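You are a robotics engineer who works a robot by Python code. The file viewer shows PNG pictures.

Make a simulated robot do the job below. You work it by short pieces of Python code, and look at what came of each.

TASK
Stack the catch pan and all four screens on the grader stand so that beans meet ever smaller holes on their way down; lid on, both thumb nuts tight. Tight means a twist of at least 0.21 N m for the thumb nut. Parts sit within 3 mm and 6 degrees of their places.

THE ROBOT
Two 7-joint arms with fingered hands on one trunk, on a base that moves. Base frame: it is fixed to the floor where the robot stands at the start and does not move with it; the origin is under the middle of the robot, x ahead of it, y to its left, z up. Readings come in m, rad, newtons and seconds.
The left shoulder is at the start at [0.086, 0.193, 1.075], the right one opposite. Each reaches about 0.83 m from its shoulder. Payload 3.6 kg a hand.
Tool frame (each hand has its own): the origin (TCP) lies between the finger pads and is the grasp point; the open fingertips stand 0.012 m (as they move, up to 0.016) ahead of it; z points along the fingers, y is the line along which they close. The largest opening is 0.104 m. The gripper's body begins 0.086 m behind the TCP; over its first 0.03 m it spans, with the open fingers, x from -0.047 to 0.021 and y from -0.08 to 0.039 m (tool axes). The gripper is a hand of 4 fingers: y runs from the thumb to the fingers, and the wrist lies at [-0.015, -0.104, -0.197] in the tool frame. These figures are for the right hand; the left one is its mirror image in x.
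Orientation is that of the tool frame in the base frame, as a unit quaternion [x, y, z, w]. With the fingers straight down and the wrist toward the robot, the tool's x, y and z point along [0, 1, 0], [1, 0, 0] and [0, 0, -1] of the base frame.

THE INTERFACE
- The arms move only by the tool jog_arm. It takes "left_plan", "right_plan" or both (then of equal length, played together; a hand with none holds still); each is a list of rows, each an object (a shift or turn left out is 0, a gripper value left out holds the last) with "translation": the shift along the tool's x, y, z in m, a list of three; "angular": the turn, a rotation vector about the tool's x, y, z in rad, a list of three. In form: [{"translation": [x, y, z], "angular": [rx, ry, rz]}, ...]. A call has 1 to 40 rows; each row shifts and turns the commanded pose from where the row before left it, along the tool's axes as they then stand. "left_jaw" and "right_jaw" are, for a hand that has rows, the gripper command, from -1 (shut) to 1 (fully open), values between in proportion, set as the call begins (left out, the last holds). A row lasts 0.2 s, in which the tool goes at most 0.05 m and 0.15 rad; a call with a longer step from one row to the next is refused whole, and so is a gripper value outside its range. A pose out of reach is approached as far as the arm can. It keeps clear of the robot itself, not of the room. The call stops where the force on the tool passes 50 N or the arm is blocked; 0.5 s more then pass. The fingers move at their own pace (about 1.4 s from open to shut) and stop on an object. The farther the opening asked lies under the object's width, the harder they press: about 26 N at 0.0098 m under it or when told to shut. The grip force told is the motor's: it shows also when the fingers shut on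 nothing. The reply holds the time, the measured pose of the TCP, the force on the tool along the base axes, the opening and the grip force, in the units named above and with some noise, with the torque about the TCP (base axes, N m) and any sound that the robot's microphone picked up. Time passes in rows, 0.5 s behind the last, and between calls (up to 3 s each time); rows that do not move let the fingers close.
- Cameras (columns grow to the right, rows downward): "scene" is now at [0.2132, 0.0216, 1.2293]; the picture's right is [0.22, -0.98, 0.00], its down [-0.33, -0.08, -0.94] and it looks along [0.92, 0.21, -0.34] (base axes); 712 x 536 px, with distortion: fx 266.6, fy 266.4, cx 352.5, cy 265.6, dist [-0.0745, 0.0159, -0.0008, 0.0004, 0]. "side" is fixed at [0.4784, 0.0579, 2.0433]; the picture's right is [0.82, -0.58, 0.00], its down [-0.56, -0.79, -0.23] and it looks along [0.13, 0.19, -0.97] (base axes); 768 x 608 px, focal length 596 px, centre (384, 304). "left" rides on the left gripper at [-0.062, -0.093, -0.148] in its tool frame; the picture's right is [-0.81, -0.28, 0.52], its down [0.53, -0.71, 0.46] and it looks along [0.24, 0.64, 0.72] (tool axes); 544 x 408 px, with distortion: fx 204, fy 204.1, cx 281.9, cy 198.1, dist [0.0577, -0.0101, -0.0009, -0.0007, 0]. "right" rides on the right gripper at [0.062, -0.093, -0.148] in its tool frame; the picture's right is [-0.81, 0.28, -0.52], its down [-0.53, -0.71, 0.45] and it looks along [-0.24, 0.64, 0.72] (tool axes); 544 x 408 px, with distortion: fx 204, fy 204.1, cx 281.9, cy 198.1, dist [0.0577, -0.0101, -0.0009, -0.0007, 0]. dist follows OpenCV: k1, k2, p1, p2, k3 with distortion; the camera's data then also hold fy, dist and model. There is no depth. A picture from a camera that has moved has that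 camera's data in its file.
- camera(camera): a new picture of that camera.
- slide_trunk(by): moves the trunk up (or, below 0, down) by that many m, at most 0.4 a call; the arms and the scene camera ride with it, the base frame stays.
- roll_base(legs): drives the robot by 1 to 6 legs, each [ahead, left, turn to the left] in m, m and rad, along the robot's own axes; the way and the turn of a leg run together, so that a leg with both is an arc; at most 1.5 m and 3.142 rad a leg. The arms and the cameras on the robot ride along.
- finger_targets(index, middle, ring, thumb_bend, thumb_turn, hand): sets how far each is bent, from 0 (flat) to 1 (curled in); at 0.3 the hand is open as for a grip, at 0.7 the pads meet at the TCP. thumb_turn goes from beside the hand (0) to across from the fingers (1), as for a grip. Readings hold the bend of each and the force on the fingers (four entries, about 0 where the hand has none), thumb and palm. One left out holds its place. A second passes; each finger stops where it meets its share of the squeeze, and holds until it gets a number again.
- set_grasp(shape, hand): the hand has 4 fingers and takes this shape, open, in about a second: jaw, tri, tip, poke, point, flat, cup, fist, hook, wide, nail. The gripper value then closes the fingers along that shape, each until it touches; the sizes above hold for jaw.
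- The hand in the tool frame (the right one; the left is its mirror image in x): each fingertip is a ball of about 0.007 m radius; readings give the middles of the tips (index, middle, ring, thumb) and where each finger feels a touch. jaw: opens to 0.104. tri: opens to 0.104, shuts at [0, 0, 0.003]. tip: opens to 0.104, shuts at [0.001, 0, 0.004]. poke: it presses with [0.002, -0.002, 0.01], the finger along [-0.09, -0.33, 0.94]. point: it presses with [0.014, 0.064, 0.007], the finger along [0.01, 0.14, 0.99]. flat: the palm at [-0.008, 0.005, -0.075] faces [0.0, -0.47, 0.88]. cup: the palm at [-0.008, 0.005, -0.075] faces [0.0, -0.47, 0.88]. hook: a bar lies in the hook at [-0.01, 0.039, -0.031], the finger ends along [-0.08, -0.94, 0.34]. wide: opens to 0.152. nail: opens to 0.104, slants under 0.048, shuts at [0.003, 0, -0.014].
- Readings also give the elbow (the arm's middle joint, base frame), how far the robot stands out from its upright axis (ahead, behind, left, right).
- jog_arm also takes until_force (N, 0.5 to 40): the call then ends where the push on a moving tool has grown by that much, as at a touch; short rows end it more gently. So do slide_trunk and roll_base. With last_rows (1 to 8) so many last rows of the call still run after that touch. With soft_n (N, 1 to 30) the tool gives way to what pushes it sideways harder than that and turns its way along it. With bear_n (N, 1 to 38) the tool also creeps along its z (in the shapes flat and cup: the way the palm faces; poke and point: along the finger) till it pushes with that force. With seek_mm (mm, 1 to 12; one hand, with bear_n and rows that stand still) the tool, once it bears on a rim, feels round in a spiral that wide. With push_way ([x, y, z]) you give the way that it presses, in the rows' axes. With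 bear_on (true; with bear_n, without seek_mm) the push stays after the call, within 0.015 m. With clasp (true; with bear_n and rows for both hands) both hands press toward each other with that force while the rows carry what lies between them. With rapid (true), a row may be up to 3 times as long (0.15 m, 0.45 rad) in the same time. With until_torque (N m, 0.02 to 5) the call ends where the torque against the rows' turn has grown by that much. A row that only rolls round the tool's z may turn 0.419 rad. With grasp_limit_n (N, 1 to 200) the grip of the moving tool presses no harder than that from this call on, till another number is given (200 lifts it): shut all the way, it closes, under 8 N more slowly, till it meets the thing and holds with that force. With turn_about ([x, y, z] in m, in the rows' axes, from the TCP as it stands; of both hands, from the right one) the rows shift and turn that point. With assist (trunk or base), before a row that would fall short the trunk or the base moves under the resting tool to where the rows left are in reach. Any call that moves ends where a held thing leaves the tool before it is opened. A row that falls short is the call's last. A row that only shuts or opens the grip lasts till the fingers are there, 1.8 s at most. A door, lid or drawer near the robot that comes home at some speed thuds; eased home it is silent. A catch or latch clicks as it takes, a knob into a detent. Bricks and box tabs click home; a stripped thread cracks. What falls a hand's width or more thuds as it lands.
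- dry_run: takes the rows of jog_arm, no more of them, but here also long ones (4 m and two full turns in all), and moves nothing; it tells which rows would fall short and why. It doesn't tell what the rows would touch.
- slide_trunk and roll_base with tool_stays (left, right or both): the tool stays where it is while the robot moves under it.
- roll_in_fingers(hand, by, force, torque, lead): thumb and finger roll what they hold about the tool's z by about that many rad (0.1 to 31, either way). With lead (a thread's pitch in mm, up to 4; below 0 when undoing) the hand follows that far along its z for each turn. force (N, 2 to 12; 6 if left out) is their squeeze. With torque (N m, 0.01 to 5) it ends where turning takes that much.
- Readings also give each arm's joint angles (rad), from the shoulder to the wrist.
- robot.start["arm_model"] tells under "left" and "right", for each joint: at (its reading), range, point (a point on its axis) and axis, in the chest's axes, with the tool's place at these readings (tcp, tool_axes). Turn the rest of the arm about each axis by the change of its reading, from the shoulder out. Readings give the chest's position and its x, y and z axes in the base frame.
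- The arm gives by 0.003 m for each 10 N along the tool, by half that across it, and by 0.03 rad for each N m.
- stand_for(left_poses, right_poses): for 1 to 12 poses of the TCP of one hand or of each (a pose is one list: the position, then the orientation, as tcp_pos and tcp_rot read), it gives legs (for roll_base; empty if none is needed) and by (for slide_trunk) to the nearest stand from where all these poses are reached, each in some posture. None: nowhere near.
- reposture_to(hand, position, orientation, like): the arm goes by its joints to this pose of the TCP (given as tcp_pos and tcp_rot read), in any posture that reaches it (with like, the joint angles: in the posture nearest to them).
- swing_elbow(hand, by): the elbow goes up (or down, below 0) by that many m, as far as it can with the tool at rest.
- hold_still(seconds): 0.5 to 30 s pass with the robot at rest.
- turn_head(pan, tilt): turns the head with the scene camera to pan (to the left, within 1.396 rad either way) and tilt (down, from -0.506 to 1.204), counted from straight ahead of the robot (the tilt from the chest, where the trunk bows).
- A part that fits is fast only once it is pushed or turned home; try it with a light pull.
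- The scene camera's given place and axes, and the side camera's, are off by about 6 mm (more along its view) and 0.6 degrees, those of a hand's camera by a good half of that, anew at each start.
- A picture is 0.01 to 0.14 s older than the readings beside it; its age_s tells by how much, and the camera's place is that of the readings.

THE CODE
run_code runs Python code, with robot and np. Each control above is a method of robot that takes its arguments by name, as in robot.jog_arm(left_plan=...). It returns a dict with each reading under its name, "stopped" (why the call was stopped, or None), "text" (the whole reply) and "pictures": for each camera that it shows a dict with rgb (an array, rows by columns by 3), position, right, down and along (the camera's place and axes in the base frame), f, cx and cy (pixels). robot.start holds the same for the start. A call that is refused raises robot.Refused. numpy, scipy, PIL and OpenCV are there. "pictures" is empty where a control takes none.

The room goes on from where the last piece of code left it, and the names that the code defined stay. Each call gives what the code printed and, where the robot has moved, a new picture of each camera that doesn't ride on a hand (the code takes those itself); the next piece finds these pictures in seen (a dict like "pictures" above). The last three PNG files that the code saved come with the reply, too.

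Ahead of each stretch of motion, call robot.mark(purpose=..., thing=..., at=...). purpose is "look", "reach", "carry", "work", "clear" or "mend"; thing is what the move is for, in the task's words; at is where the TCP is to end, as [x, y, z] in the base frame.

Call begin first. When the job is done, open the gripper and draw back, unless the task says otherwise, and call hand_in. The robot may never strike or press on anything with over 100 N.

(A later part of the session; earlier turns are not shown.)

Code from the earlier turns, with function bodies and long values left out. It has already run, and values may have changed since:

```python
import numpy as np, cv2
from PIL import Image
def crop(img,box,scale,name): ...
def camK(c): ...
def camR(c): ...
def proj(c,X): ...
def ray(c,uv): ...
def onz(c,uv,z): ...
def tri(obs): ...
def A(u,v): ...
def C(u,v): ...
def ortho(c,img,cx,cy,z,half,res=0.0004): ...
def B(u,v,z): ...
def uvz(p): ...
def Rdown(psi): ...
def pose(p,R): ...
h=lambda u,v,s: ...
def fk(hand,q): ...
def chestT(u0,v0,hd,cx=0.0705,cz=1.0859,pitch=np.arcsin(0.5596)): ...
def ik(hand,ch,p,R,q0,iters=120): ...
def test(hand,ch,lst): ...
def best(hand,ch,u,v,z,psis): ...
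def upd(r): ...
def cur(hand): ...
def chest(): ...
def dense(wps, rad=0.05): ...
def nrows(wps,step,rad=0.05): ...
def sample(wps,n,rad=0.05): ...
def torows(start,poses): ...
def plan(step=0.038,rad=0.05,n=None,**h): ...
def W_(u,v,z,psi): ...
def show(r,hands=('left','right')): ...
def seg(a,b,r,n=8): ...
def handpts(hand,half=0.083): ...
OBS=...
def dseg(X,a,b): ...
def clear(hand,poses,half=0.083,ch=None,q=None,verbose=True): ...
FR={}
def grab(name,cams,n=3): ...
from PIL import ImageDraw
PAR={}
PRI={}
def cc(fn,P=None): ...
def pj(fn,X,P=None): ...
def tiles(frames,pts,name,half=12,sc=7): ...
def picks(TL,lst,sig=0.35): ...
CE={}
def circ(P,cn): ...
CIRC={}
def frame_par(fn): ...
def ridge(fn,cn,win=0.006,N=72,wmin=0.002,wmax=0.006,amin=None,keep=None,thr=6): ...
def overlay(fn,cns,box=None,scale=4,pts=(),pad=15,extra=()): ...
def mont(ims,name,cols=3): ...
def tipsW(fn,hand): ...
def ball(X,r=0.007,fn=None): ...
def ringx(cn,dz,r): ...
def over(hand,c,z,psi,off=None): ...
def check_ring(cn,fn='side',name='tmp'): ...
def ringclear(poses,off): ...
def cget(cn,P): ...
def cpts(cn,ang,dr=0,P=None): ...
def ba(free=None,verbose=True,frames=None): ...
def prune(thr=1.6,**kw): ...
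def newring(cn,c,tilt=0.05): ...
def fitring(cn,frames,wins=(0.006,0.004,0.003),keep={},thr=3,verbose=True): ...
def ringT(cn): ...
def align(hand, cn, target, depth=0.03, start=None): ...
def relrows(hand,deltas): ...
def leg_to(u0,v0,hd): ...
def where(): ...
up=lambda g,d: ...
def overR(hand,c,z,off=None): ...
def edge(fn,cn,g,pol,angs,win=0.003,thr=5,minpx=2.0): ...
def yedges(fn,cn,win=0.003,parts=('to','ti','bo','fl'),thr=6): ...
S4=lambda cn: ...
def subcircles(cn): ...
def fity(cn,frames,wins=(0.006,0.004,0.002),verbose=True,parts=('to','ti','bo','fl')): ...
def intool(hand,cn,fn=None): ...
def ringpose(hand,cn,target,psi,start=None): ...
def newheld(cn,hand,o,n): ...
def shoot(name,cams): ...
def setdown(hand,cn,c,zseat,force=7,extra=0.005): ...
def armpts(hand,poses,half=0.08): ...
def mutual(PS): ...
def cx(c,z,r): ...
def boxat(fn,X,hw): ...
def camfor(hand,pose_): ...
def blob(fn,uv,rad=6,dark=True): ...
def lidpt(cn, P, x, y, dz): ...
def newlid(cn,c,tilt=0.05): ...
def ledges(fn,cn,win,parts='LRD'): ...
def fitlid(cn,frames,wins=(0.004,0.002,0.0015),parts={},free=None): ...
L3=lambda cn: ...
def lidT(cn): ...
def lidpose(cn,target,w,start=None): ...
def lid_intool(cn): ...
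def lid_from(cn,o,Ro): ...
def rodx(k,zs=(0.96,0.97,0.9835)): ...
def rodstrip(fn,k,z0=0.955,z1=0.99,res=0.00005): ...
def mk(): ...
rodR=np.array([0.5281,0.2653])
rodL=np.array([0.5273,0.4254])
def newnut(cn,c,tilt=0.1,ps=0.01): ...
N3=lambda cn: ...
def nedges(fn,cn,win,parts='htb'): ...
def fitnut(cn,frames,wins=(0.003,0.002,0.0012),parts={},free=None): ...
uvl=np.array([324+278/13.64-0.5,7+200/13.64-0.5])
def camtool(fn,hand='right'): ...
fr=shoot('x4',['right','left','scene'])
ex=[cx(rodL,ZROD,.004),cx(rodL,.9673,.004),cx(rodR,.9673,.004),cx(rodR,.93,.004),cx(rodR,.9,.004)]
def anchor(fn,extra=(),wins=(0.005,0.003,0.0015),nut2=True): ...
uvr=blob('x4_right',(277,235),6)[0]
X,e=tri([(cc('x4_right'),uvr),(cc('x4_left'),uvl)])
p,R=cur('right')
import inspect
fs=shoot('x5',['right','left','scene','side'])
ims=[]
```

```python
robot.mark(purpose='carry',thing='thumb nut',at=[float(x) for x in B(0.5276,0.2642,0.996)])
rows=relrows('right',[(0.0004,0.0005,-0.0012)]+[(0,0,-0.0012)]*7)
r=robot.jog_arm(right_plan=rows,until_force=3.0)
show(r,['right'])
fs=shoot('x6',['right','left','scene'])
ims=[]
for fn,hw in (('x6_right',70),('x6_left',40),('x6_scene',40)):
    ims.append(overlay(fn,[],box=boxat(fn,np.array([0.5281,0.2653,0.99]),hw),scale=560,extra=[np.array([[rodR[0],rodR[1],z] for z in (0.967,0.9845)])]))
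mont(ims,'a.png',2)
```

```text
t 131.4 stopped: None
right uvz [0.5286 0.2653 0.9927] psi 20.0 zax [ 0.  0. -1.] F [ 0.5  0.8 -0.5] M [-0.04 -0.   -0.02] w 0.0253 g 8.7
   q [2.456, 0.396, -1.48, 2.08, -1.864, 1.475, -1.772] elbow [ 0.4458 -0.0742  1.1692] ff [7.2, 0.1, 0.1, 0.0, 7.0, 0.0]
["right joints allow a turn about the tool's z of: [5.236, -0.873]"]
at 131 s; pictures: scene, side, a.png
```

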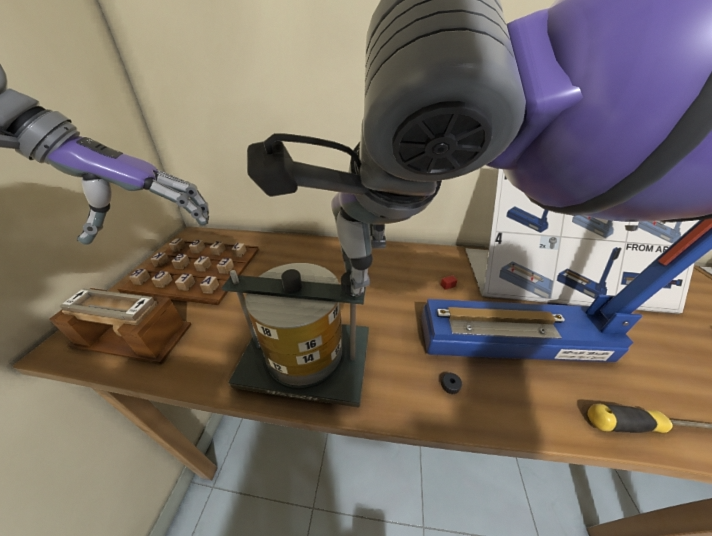

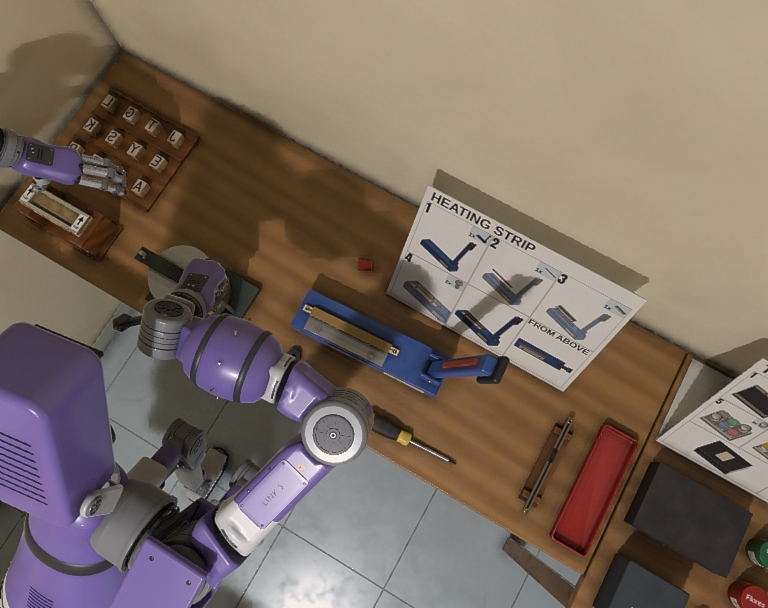

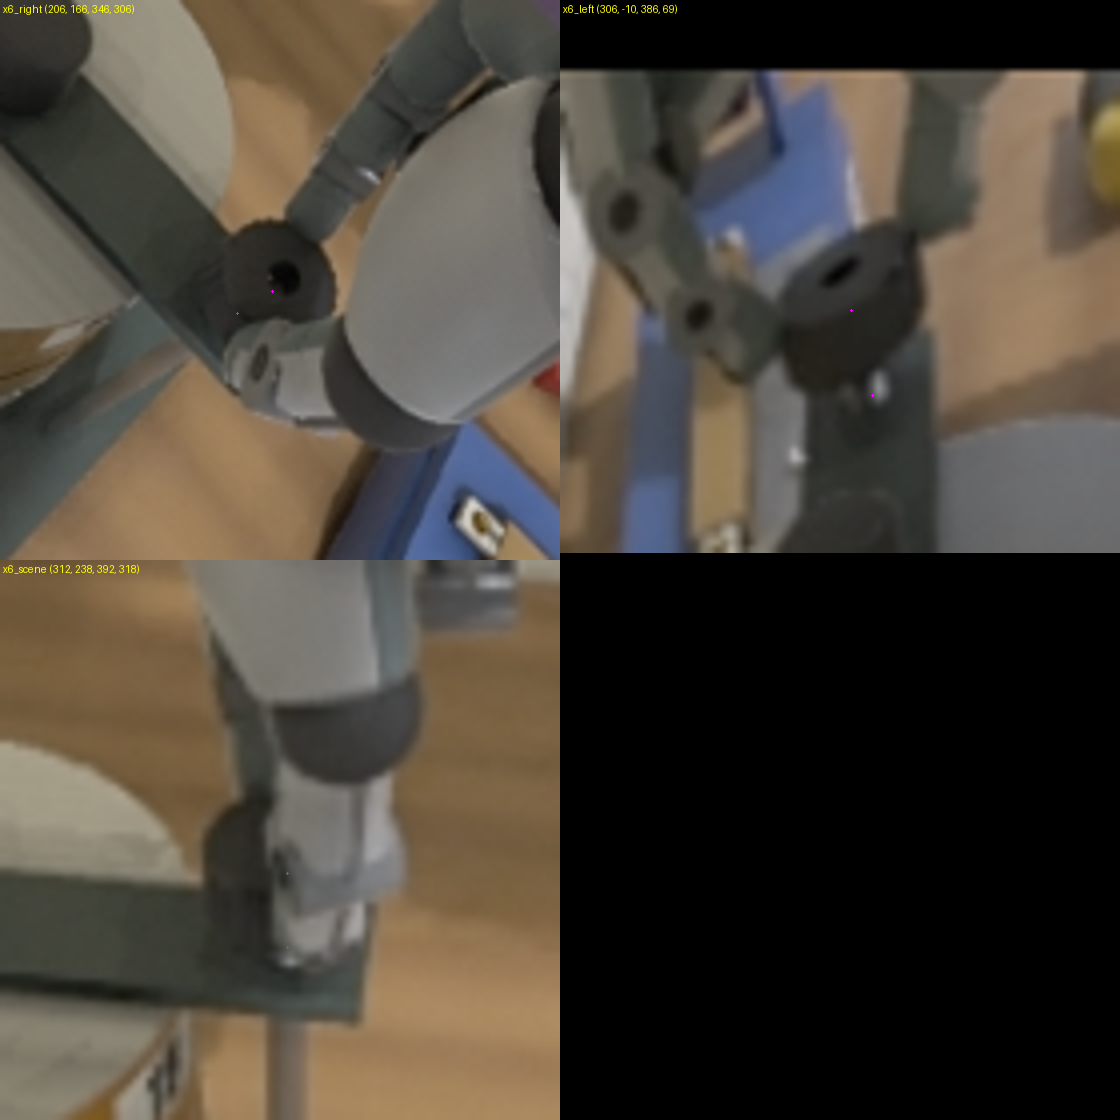

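```python
robot.mark(purpose='carry',thing='thumb nut',at=[float(x) for x in B(0.5282,0.265,0.986)])
rows=relrows('right',[(-0.0004,-0.0004,-0.001)]+[(0,0,-0.001)]*9)
r=robot.jog_arm(right_plan=rows,until_force=3.0)
show(r,['right'])
fs=shoot('x7',['right','left','scene'])
ims=[]
for fn,hw in (('x7_right',70),('x7_left',40),('x7_scene',40)):
    ims.append(overlay(fn,[],box=boxat(fn,np.array([0.5281,0.2653,0.99]),hw),scale=560,extra=[np.array([[rodR[0],rodR[1],z] for z in (0.967,0.9845)])]))
mont(ims,'a.png',2)
print(r['text'])
```

```text
t 133.6 stopped: stopped in row 8 (right hand): the force on the tool changed by as much as was asked; the commanded pose now lies on the row's line, as far along as the tool got
right uvz [0.5296 0.2633 0.987 ] psi 19.9 zax [ 0.  0. -1.] F [ 0.7 -0.9  0.4] M [-0.02  0.01  0.01] w 0.0253 g 9.2
   q [2.445, 0.398, -1.487, 2.089, -1.88, 1.47, -1.765] elbow [ 0.4467 -0.0761  1.1652] ff [8.3, 0.0, 0.0, 0.1, 7.4, 0.1]
["right joints allow a turn about the tool's z of: [5.236, -0.873]", "stopped in row 8 (right hand): the force on the tool changed by as much as was asked; the commanded pose now lies on the row's line, as far along as the tool got"]
time_s: 133.6
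left_tcp_pos: [0.2765, 0.7633, 1.0001]
left_tcp_rot: [0.887, 0.461, -0.004, -0.003]
left_contact_force: [-0.5, 0.9, -0.6]
left_moment: [-0.01, 0.02, -0.01]
left_gripper_width: 0.144
left_grasp_force: 0.1
left_shape: wide
left_bend: [0.18, 0.19, 0.16, 0.0, 1.0]
left_finger forces: [0.0, 0.1, 0.1, 0.0, 0.1, 0.1]
left_fingertips: [[-0.006, 0.0784, -0.0109], [0.0116, 0.0793, -0.0089], [0.0283, 0.079, -0.0116], [0.0003, -0.0804, -0.0119]]
left_joint angles: [-0.255, 1.822, 1.061, 1.536, 2.211, -1.346, -0.853]
left_elbow: [-0.0625, 0.7426, 1.1368]
right_tcp_pos: [0.3722, 0.4596, 0.987]
right_tcp_rot: [0.387, 0.922, 0.0, 0.0]
right_contact_force: [1.0, -0.5, 0.4]
right_moment: [-0.02, 0.0, 0.01]
right_gripper_width: 0.0253
right_grasp_force: 9.2
right_shape: tip
right_bend: [0.6, 1.0, 1.0, 0.6, 1.0]
right_finger forces: [8.3, 0.0, 0.0, 0.1, 7.4, 0.1]
right_fingertips: [[0.0001, 0.0205, 0.0035], [-0.0077, -0.0015, -0.0578], [-0.0247, -0.0039, -0.0651], [0.0008, -0.019, 0.0028]]
right_touch: [[0.0009, 0.0149, 0.0046], -, -, [-0.0005, -0.0141, 0.0047]]
right_joint angles: [2.445, 0.398, -1.487, 2.089, -1.88, 1.47, -1.765]
right_elbow: [0.4379, 0.1164, 1.1652]
right joints allow a turn about the tool's z of: [5.236, -0.873]
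trunk travel left (down, up): [-0.308, 0.228]
robot x, y, heading: [-0.0178, 0.2213, 0.428]
stands out: [0.568, 0.283, 0.576, 0.344]
chest position: [0.0431, 0.2547, 1.0886]
chest axes: [[0.7565, 0.3428, -0.557], [-0.4127, 0.9109, 0.0], [0.5073, 0.2298, 0.8305]]
head pan, tilt: [0.15, 0.649]
stopped in row 8 (right hand): the force on the tool changed by as much as was asked; the commanded pose now lies on the row's line, as far along as the tool got
at 134 s; pictures: scene, side, a.png
```

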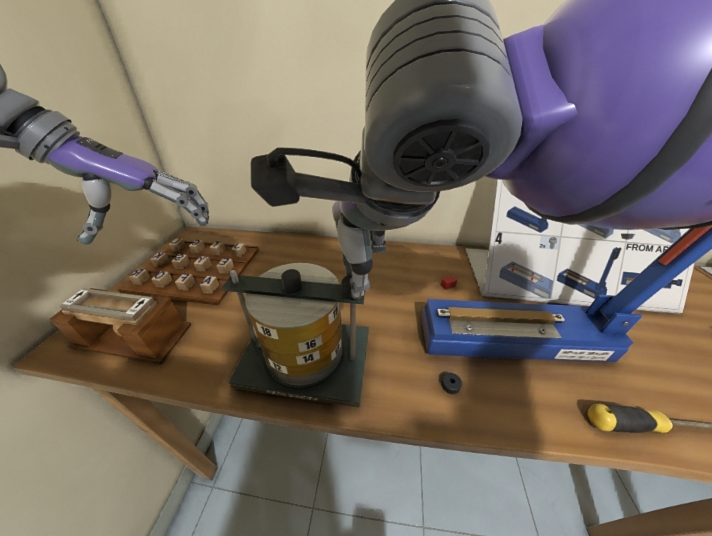

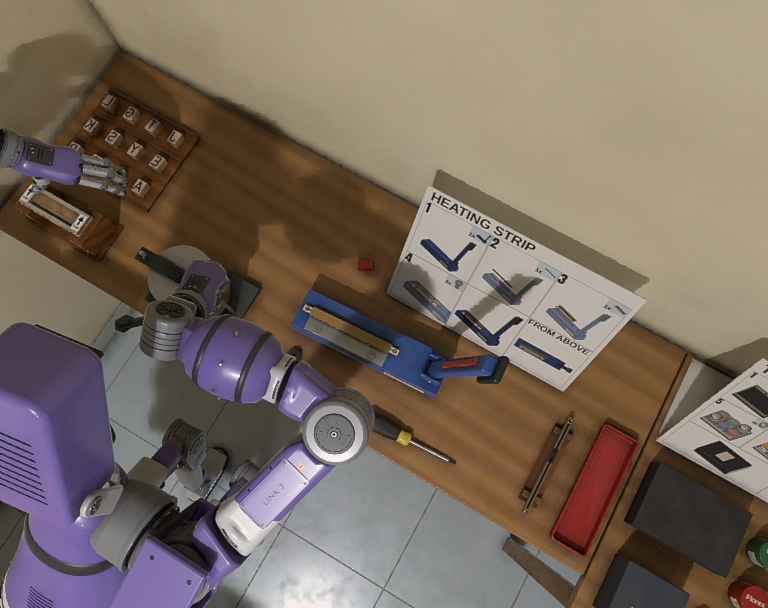

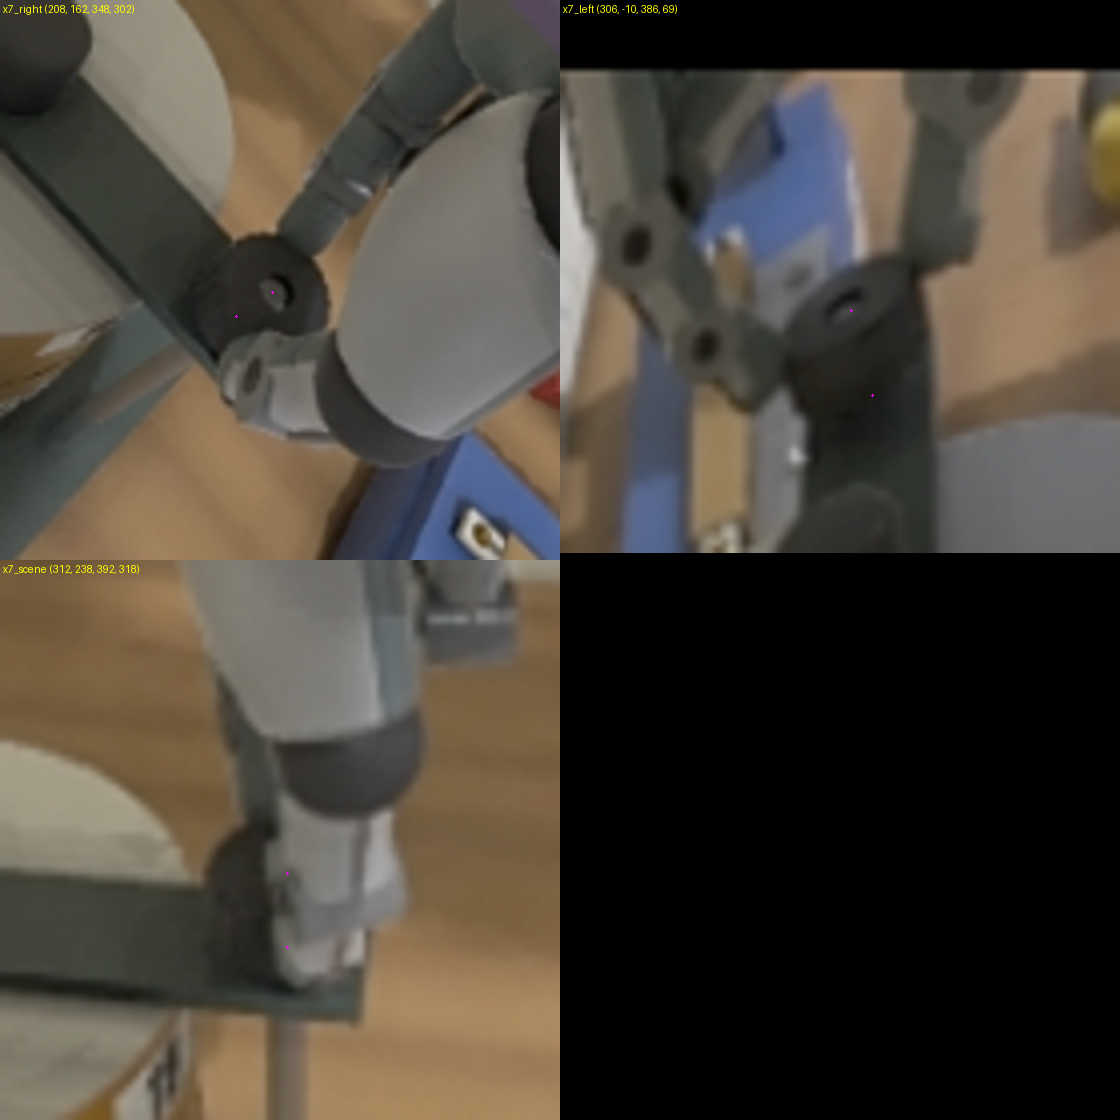

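```python
anchor('x7_right');anchor('x7_left',nut2=False);anchor('x7_scene')
newnut('n1b',[0.5283,0.265,0.9862,0,0],0.1)
fitnut('n1b',['x7_right','x7_left','x7_scene'],parts={'x7_scene':'t','x7_left':'ht','x7_right':'ht'})
p,R=cur('right');print(R.T@(B(*PAR['c_n1b'][:3])-p))
mont([overlay(fn,N3('n1b'),scale=520,pad=14) for fn in ('x7_right','x7_left','x7_scene')],'a.png',3)
```

```text
x7_right [-0.0002  0.0003 -0.0006 -0.0023 -0.0001  0.    ] {'lid6:D': (0.3, 52), 'lid6:E': (0.4, 16), 'n2t:h': (0.4, 24), 'n2t:t': (0.7, 23), 'n2t:b': (0.4, 23)}
x7_left [ 0.      0.0012 -0.0008 -0.0004 -0.0004  0.0005] {'lid6:D': (0.6, 43), 'lid6:E': (0.6, 25)}
x7_scene [ 0.0002  0.0008 -0.0008 -0.0016  0.0005 -0.0005] {'lid6:D': (0.5, 45), 'lid6:E': (0.7, 28), 'n2t:h': (0.4, 24), 'n2t:t': (0.4, 20), 'n2t:b': (0.5, 24)}
n1b [ 0.5291  0.2648  0.986  -0.067   0.0081] bottom [0.5282 0.2649 0.9726] {'x7_right:h': (0.8, 20), 'x7_right:t': (0.5, 21), 'x7_left:h': (0.6, 24), 'x7_left:t': (0.9, 22), 'x7_scene:t': (0.6, 13)}
[0.0015 0.     0.001 ]
at 134 s; pictures: a.png
```

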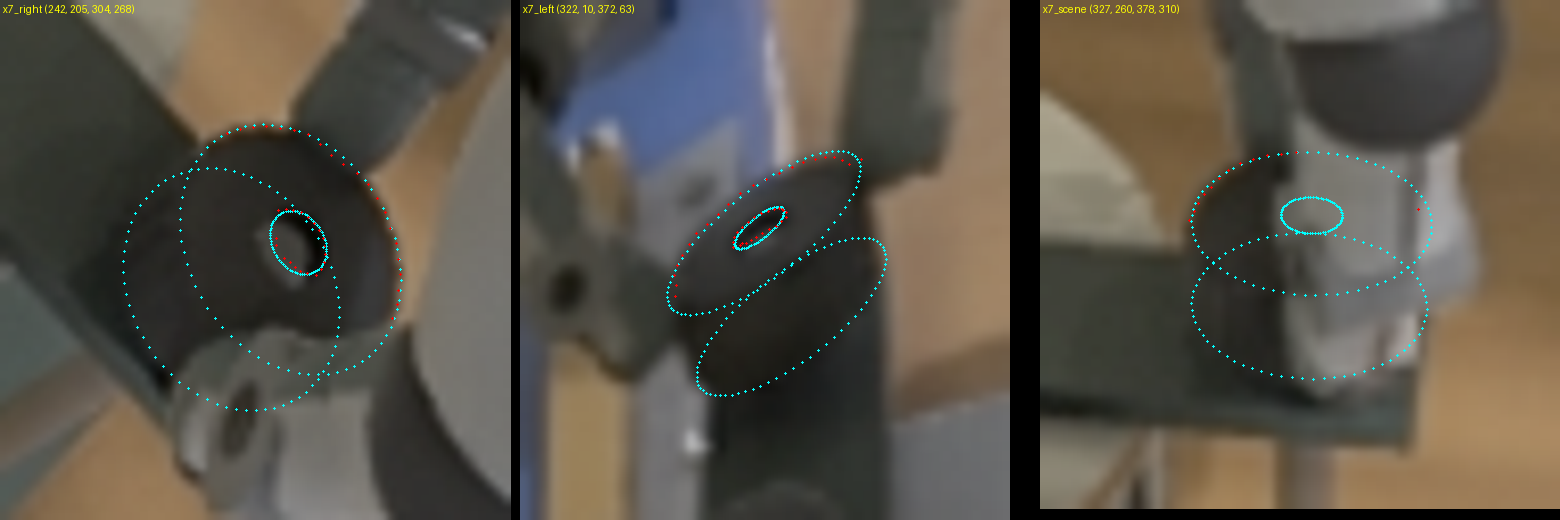

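```python
robot.mark(purpose='work',thing='thumb nut',at=[float(x) for x in B(0.529,0.264,0.982)])
r=robot.roll_in_fingers(hand='right',by=7.0,force=6,torque=0.1,lead=1.25)
show(r,['right']);print(r['right_fingertips'],r.get('right_touch'))
fs=shoot('x8',['right','left','scene'])
anchor('x8_right');anchor('x8_left',nut2=False);anchor('x8_scene')
newnut('n1c',[0.5283,0.265,0.985,0,0],0.05)
fitnut('n1c',fs,parts={'x8_scene':'t','x8_left':'ht','x8_right':'ht'})
mont([overlay(fn,N3('n1c'),scale=520,pad=14) for fn in fs],'a.png',3)
```

```text
t 156.0 stopped: None
right uvz [0.5264 0.2637 0.9851] psi 19.9 zax [ 0.  0. -1.] F [ 0.3  0.1 -0.5] M [-0.02 -0.01  0.03] w 0.029 g 0.0
   q [2.443, 0.398, -1.489, 2.094, -1.883, 1.471, -1.759] elbow [ 0.4451 -0.0745  1.1634] ff [0.0, 0.0, 0.0, 0.0, 0.0, 0.0]
['fingers rolled: 7.051', 'strokes: 11']
[[0.0082, 0.0218, 0.0038], [-0.0084, -0.0033, -0.0511], [-0.0256, -0.0048, -0.0591], [-0.009, -0.0207, 0.0026]] None
x8_right [ 0.0005  0.0017 -0.0003 -0.0013 -0.0002  0.0003] {'lid6:D': (0.4, 51), 'lid6:E': (0.4, 17), 'n2t:h': (0.6, 24), 'n2t:t': (0.6, 22), 'n2t:b': (0.5, 23)}
x8_left [ 0.      0.0011 -0.0007 -0.0003 -0.0004  0.0004] {'lid6:D': (0.6, 42), 'lid6:E': (0.6, 26)}
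x8_scene [ 0.0001  0.0009 -0.0007 -0.0016  0.0002 -0.0003] {'lid6:D': (0.5, 46), 'lid6:E': (0.7, 28), 'n2t:h': (0.4, 24), 'n2t:t': (0.3, 19), 'n2t:b': (0.4, 24)}
n1c [ 0.5287  0.2655  0.9834  0.0151 -0.0618] bottom [0.5289 0.2646 0.97  ] {'x8_right:h': (1.2, 8), 'x8_right:t': (0.4, 24), 'x8_left:t': (0.3, 23), 'x8_scene:t': (0.5, 15)}
at 156 s; pictures: scene, side, a.png
```

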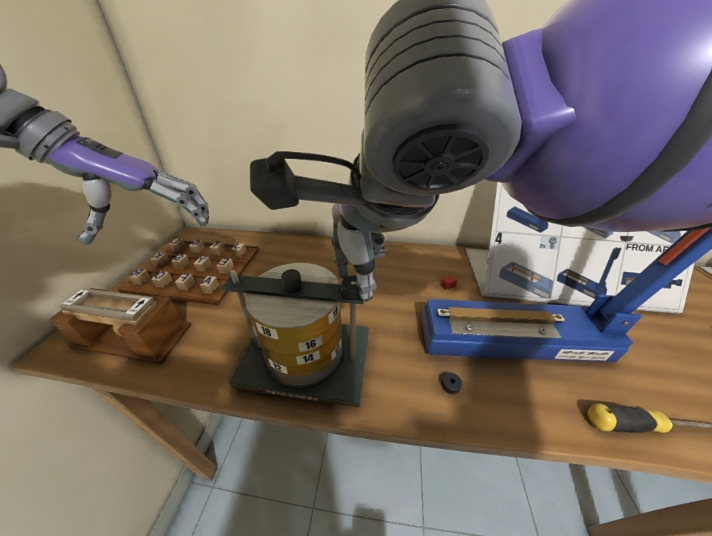

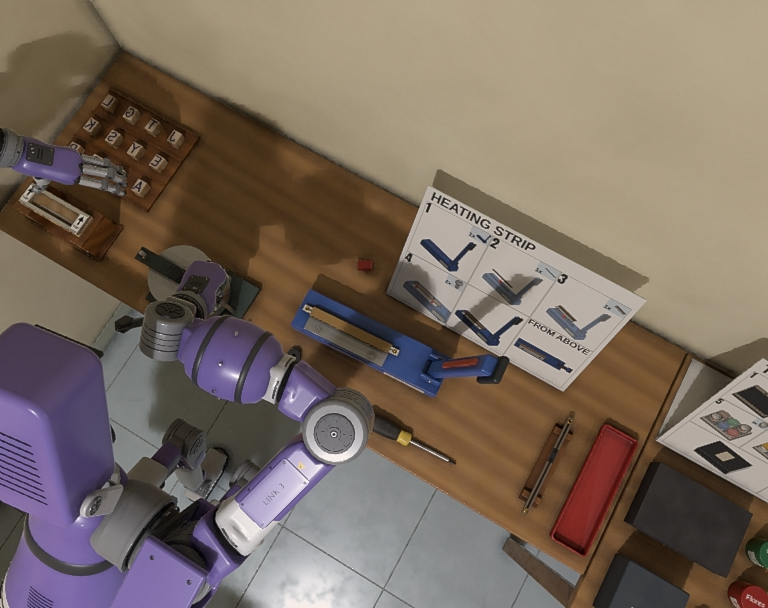

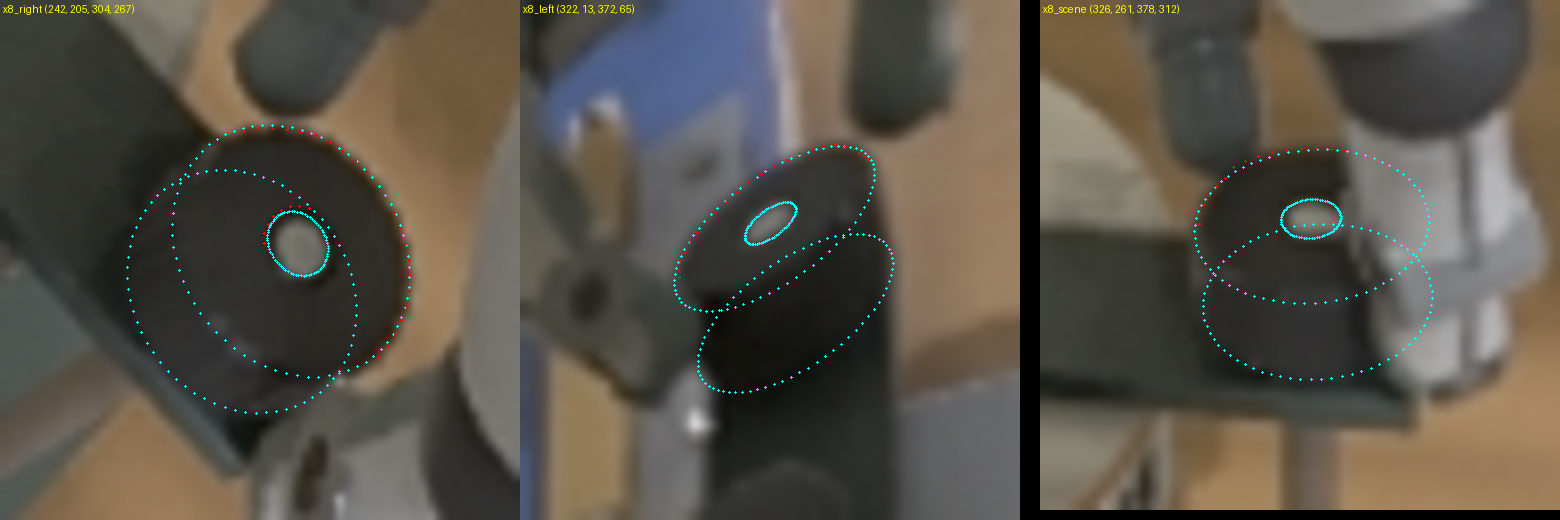

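```python
for nm,tag,z0 in (('n1b','x7',0.986),('n1c','x8',0.984)):
    newnut(nm,[0.5283,0.2652,z0,0,0],0.003)
    fitnut(nm,[tag+'_right',tag+'_left',tag+'_scene'],parts={tag+'_scene':'t',tag+'_left':'t',tag+'_right':'t'})
def bright(fn,box,scale,g=0.55):
    a=(255*(FR[fn]['rgb']/255.)**g).astype(np.uint8);im=Image.fromarray(a).crop(box);return im.resize((int(im.width*scale),int(im.height*scale)),Image.BICUBIC)
mont([bright(t+'_left',(315,5,385,85),7) for t in('x6','x7','x8')]+[bright(t+'_scene',(317,250,387,330),7) for t in('x6','x7','x8')],'a.png',3)
```

```text
n1b [ 0.5286  0.2648  0.9858 -0.0009 -0.0001] bottom [0.5286 0.2648 0.9724] {'x7_right:h': (0.7, 15), 'x7_right:t': (0.7, 21), 'x7_left:h': (0.7, 24), 'x7_left:t': (0.6, 22), 'x7_scene:t': (0.5, 13)}
n1c [ 0.5286  0.2648  0.9837  0.0003 -0.0003] bottom [0.5287 0.2648 0.9702] {'x8_right:t': (0.3, 24), 'x8_left:t': (0.6, 24), 'x8_scene:t': (0.4, 15)}
at 156 s; pictures: a.png
```

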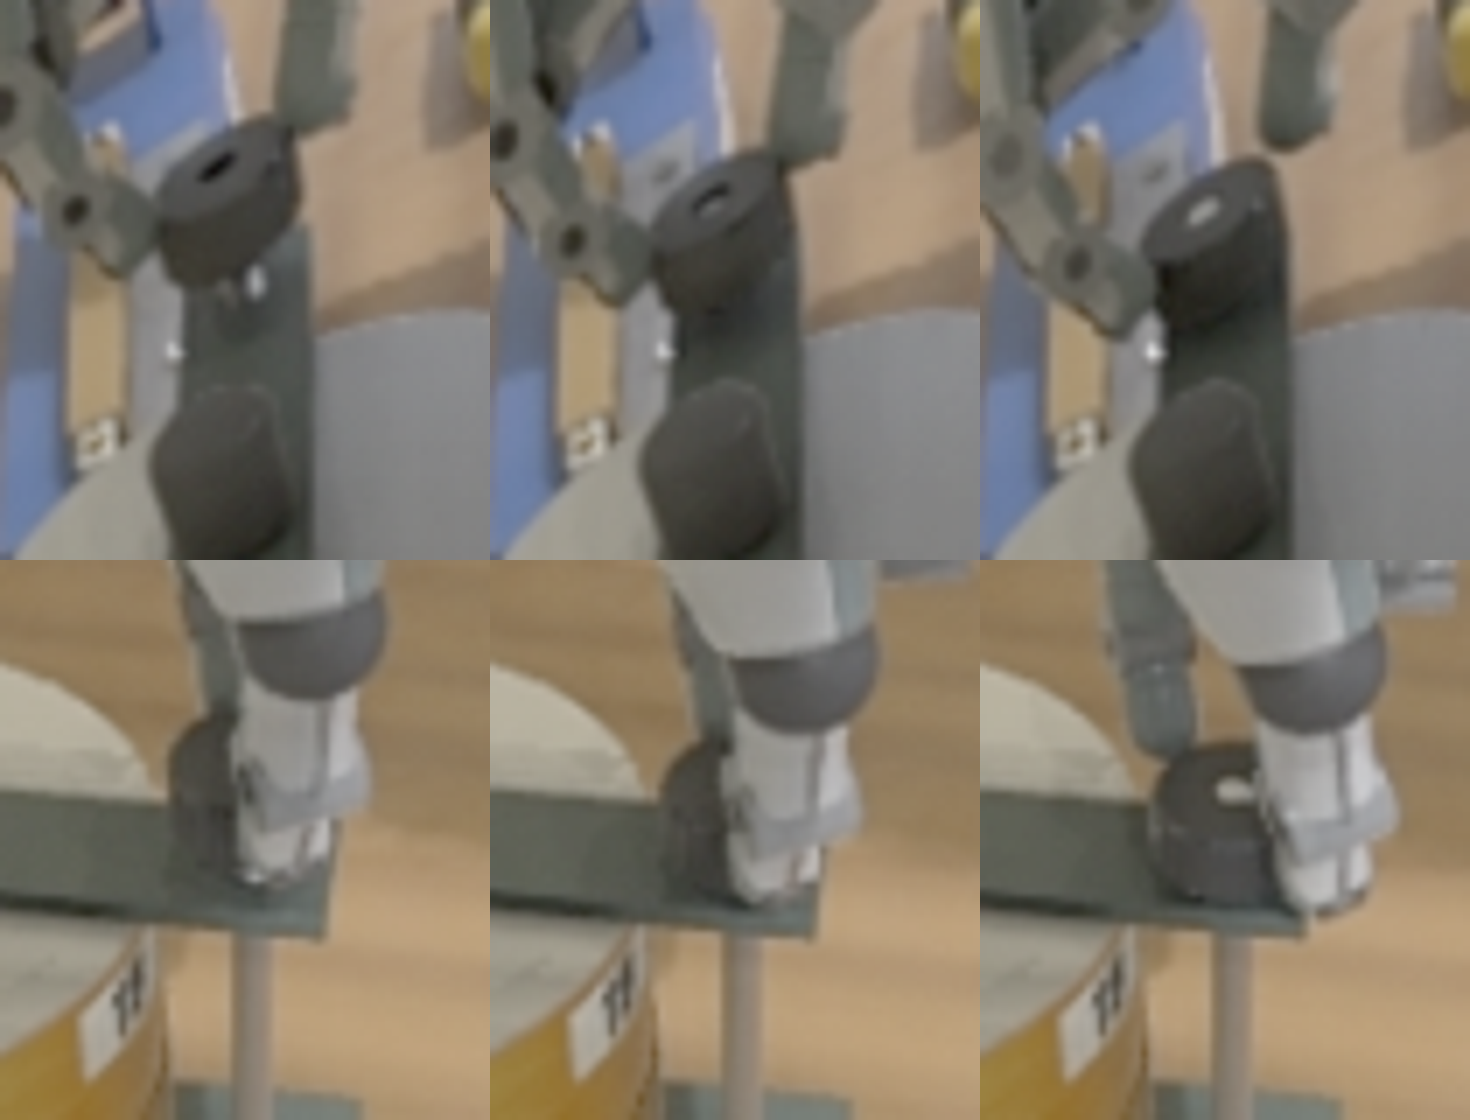

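```python
r=robot.roll_in_fingers(hand='right',by=10.5,force=6,torque=0.1,lead=2.0)
show(r,['right']);print(r['right_fingertips'],r.get('right_touch'))
def checknut(tag,nm,c,nut2=True,cams=('right','left','scene')):
    fs=shoot(tag,list(cams))
    for fn in fs: anchor(fn,nut2=nut2 and not fn.endswith('left'))
    newnut(nm,list(c)+[0,0],0.003)
    fitnut(nm,fs,parts={f:'t' for f in fs})
    mont([overlay(fn,N3(nm),scale=520,pad=14) for fn in fs],'a.png',3)
    return fs
fs=checknut('x9','n1d',(0.5286,0.2648,0.9808))
mont([bright(t+'_left',(310,5,400,135),5) for t in('x8','x9')]+[bright(t+'_scene',(215,250,387,330),4) for t in('x8','x9')],'b.png',2)
```

```text
t 188.3 stopped: None
right uvz [0.5272 0.2634 0.9827] psi 19.9 zax [ 0.  0. -1.] F [ 0.4 -0.5  0.2] M [-0.01  0.04  0.03] w 0.0289 g 0.0
   q [2.438, 0.398, -1.494, 2.098, -1.89, 1.468, -1.754] elbow [ 0.4471 -0.074   1.1632] ff [0.0, 0.0, 0.0, 0.0, 0.1, 0.1]
['fingers rolled: 10.489', 'strokes: 15']
[[0.008, 0.0236, 0.0047], [-0.0087, -0.004, -0.0503], [-0.0253, -0.0059, -0.0601], [-0.0094, -0.0208, 0.0037]] None
x9_right [ 0.0012  0.0015 -0.0002 -0.0038 -0.0005 -0.0004] {'lid6:D': (0.4, 51), 'lid6:E': (0.4, 17), 'n2t:h': (0.5, 24), 'n2t:t': (0.5, 22), 'n2t:b': (0.4, 22)}
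x9_left [ 0.0001  0.0011 -0.0006 -0.0004 -0.0007  0.0007] {'lid6:D': (0.4, 41), 'lid6:E': (0.7, 26)}
x9_scene [ 0.0002  0.0007 -0.0007 -0.0014  0.0005 -0.0005] {'lid6:D': (0.5, 45), 'lid6:E': (0.7, 28), 'n2t:h': (0.4, 24), 'n2t:t': (0.5, 19), 'n2t:b': (0.4, 23)}
n1d [ 0.5288  0.2648  0.9806  0.0002 -0.0008] bottom [0.5288 0.2648 0.9671] {'x9_right:t': (0.2, 24), 'x9_left:t': (0.7, 24), 'x9_scene:t': (0.4, 15)}
at 188 s; pictures: scene, side, a.png, b.png
```

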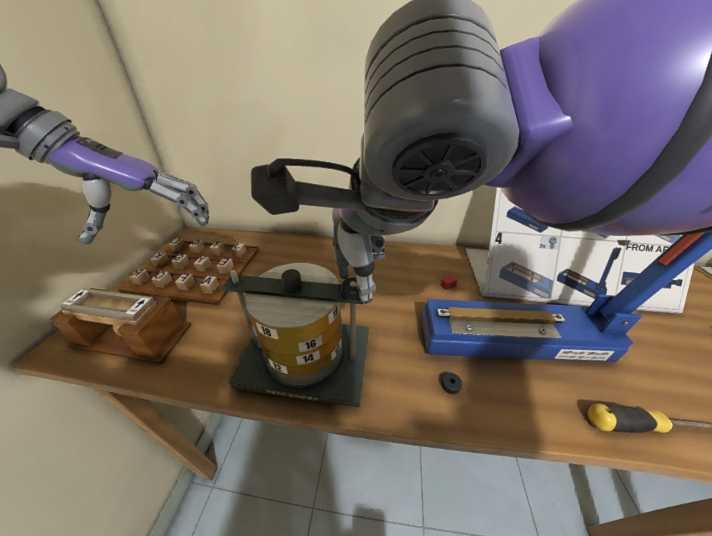

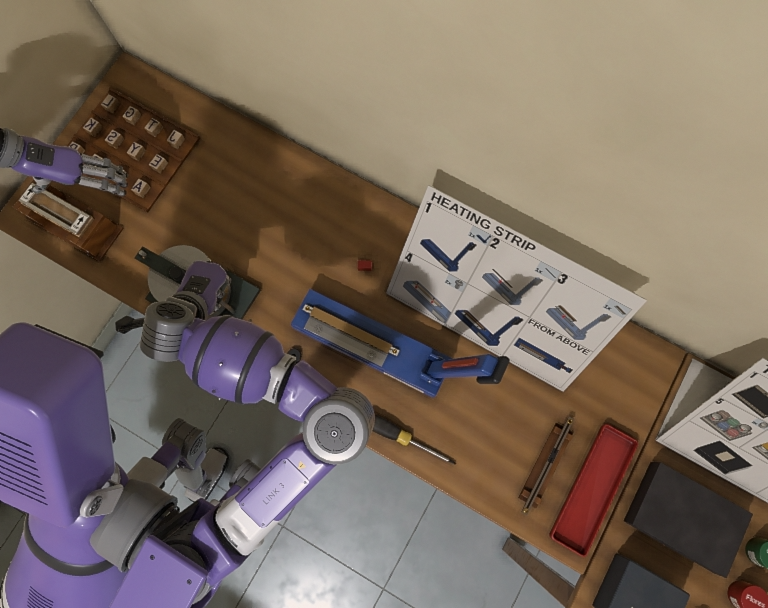

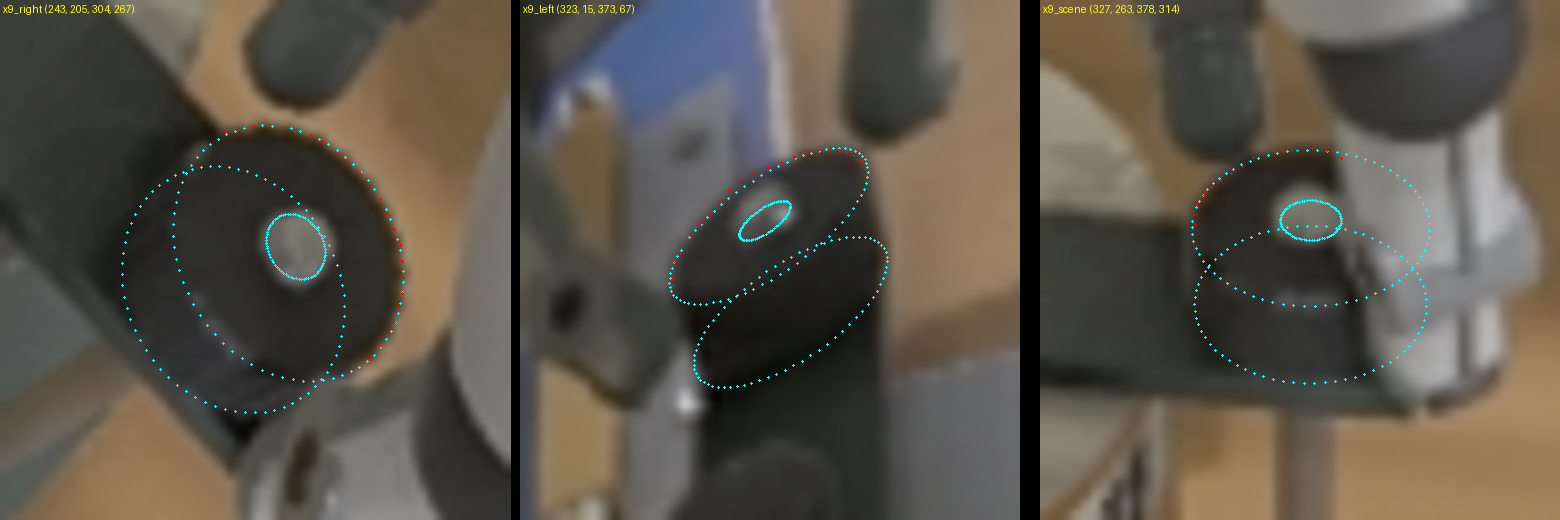

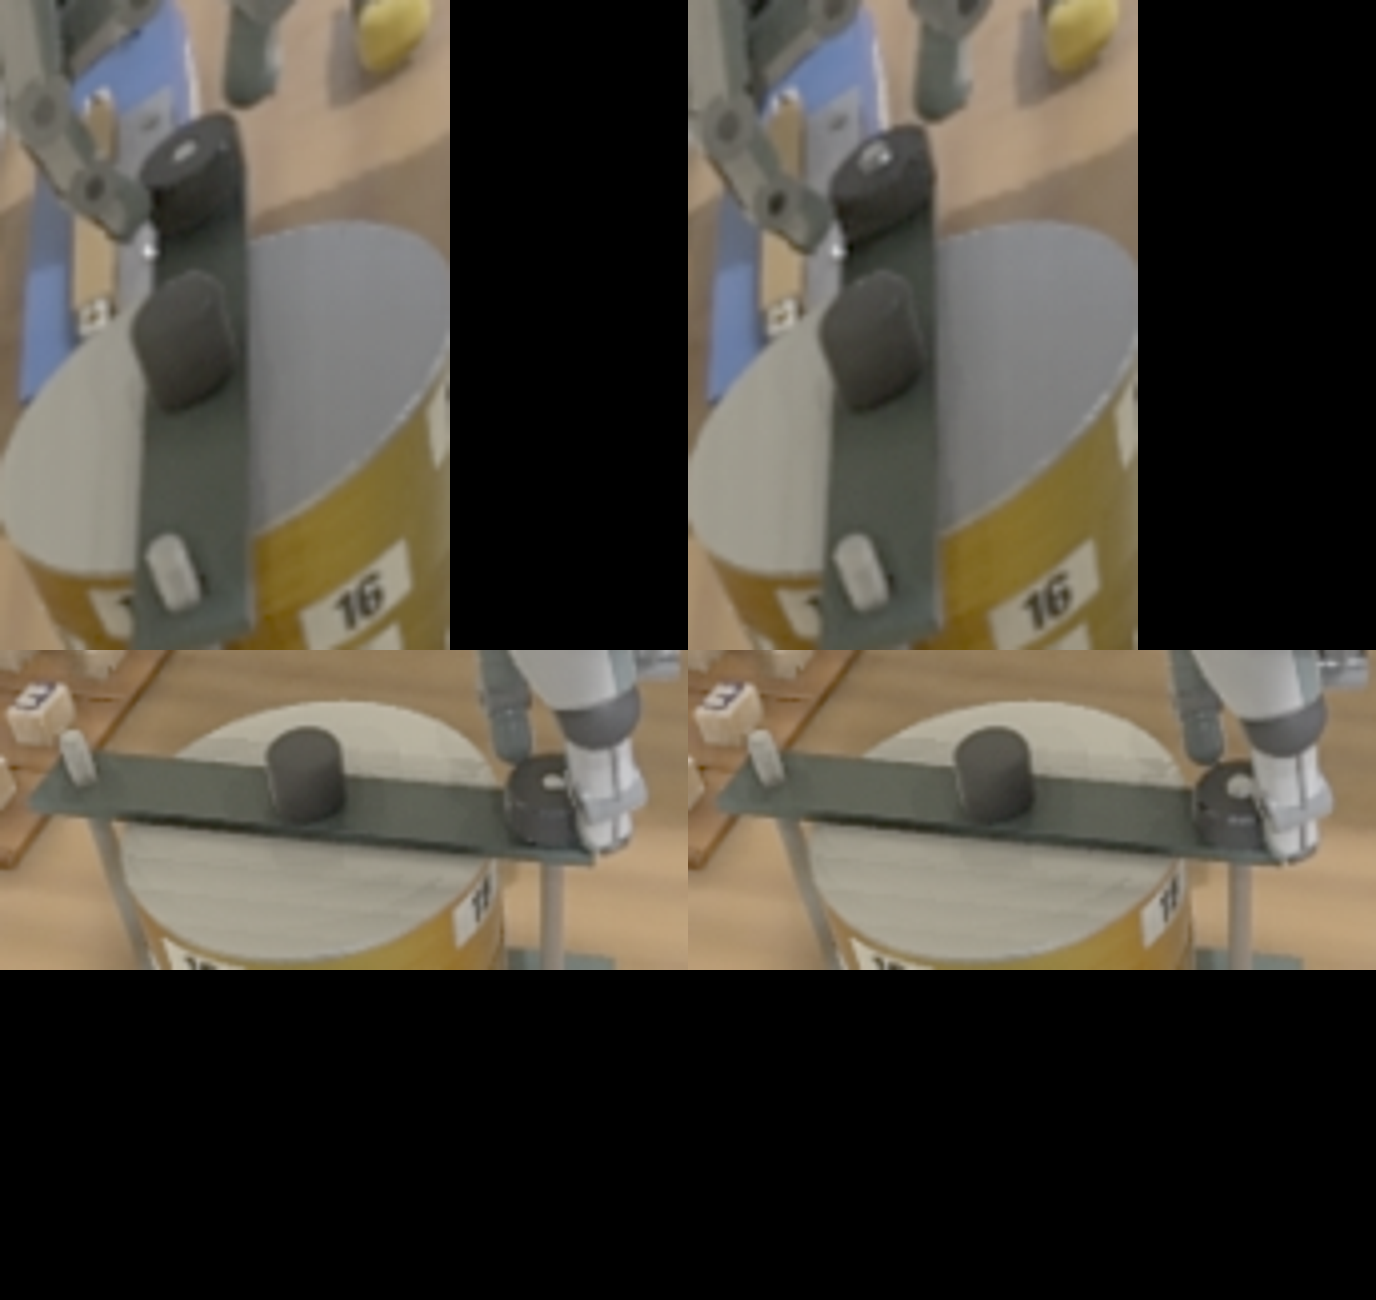

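```python
print(OBS); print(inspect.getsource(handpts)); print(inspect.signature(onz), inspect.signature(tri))
print(PAR['c_n2t'])
def grid(fn,box,scale,g=0.7,step=10):
    im=bright(fn,box,scale,g);dr=ImageDraw.Draw(im)
    for x in range((box[0]//step+1)*step,box[2],step):
        X=(x+0.5-box[0])*scale;dr.line((X,0,X,8),fill=(255,255,0));dr.text((X+2,8),str(x),fill=(255,255,0))
    for y in range((box[1]//step+1)*step,box[3],step):
        Y=(y+0.5-box[1])*scale;dr.line((0,Y,8,Y),fill=(255,255,0));dr.text((10,Y-5),str(y),fill=(255,255,0))
    return im
grid('x9_scene',(410,280,650,410),6).save('a.png')
grid('x9_right',(250,255,430,408),7).save('b.png')
```

```text
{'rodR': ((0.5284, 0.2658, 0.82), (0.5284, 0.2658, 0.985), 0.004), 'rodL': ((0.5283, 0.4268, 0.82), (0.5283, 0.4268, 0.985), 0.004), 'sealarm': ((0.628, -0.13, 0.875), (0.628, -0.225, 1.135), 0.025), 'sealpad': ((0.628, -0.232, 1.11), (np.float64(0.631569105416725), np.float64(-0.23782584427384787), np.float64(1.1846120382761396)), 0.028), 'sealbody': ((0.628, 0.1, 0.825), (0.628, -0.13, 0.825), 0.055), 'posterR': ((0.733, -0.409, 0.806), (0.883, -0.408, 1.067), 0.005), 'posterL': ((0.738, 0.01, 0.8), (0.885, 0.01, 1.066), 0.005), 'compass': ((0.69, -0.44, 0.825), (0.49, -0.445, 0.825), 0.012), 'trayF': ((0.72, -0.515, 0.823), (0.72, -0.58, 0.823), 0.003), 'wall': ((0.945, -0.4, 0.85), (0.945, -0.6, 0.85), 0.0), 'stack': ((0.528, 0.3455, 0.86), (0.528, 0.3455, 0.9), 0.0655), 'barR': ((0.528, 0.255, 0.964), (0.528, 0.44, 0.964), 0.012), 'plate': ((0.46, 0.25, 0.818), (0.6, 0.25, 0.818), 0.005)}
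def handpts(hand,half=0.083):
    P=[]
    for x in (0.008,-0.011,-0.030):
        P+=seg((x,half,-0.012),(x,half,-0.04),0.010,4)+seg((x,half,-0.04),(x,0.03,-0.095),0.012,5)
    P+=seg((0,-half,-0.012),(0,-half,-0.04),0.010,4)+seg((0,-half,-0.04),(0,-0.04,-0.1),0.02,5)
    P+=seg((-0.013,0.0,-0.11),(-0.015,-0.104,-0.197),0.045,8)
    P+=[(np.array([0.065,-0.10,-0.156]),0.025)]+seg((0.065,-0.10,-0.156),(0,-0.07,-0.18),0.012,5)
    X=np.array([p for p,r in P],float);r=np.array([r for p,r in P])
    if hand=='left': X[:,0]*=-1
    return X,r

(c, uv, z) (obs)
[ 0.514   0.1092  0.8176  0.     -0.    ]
at 188 s; pictures: a.png, b.png
```

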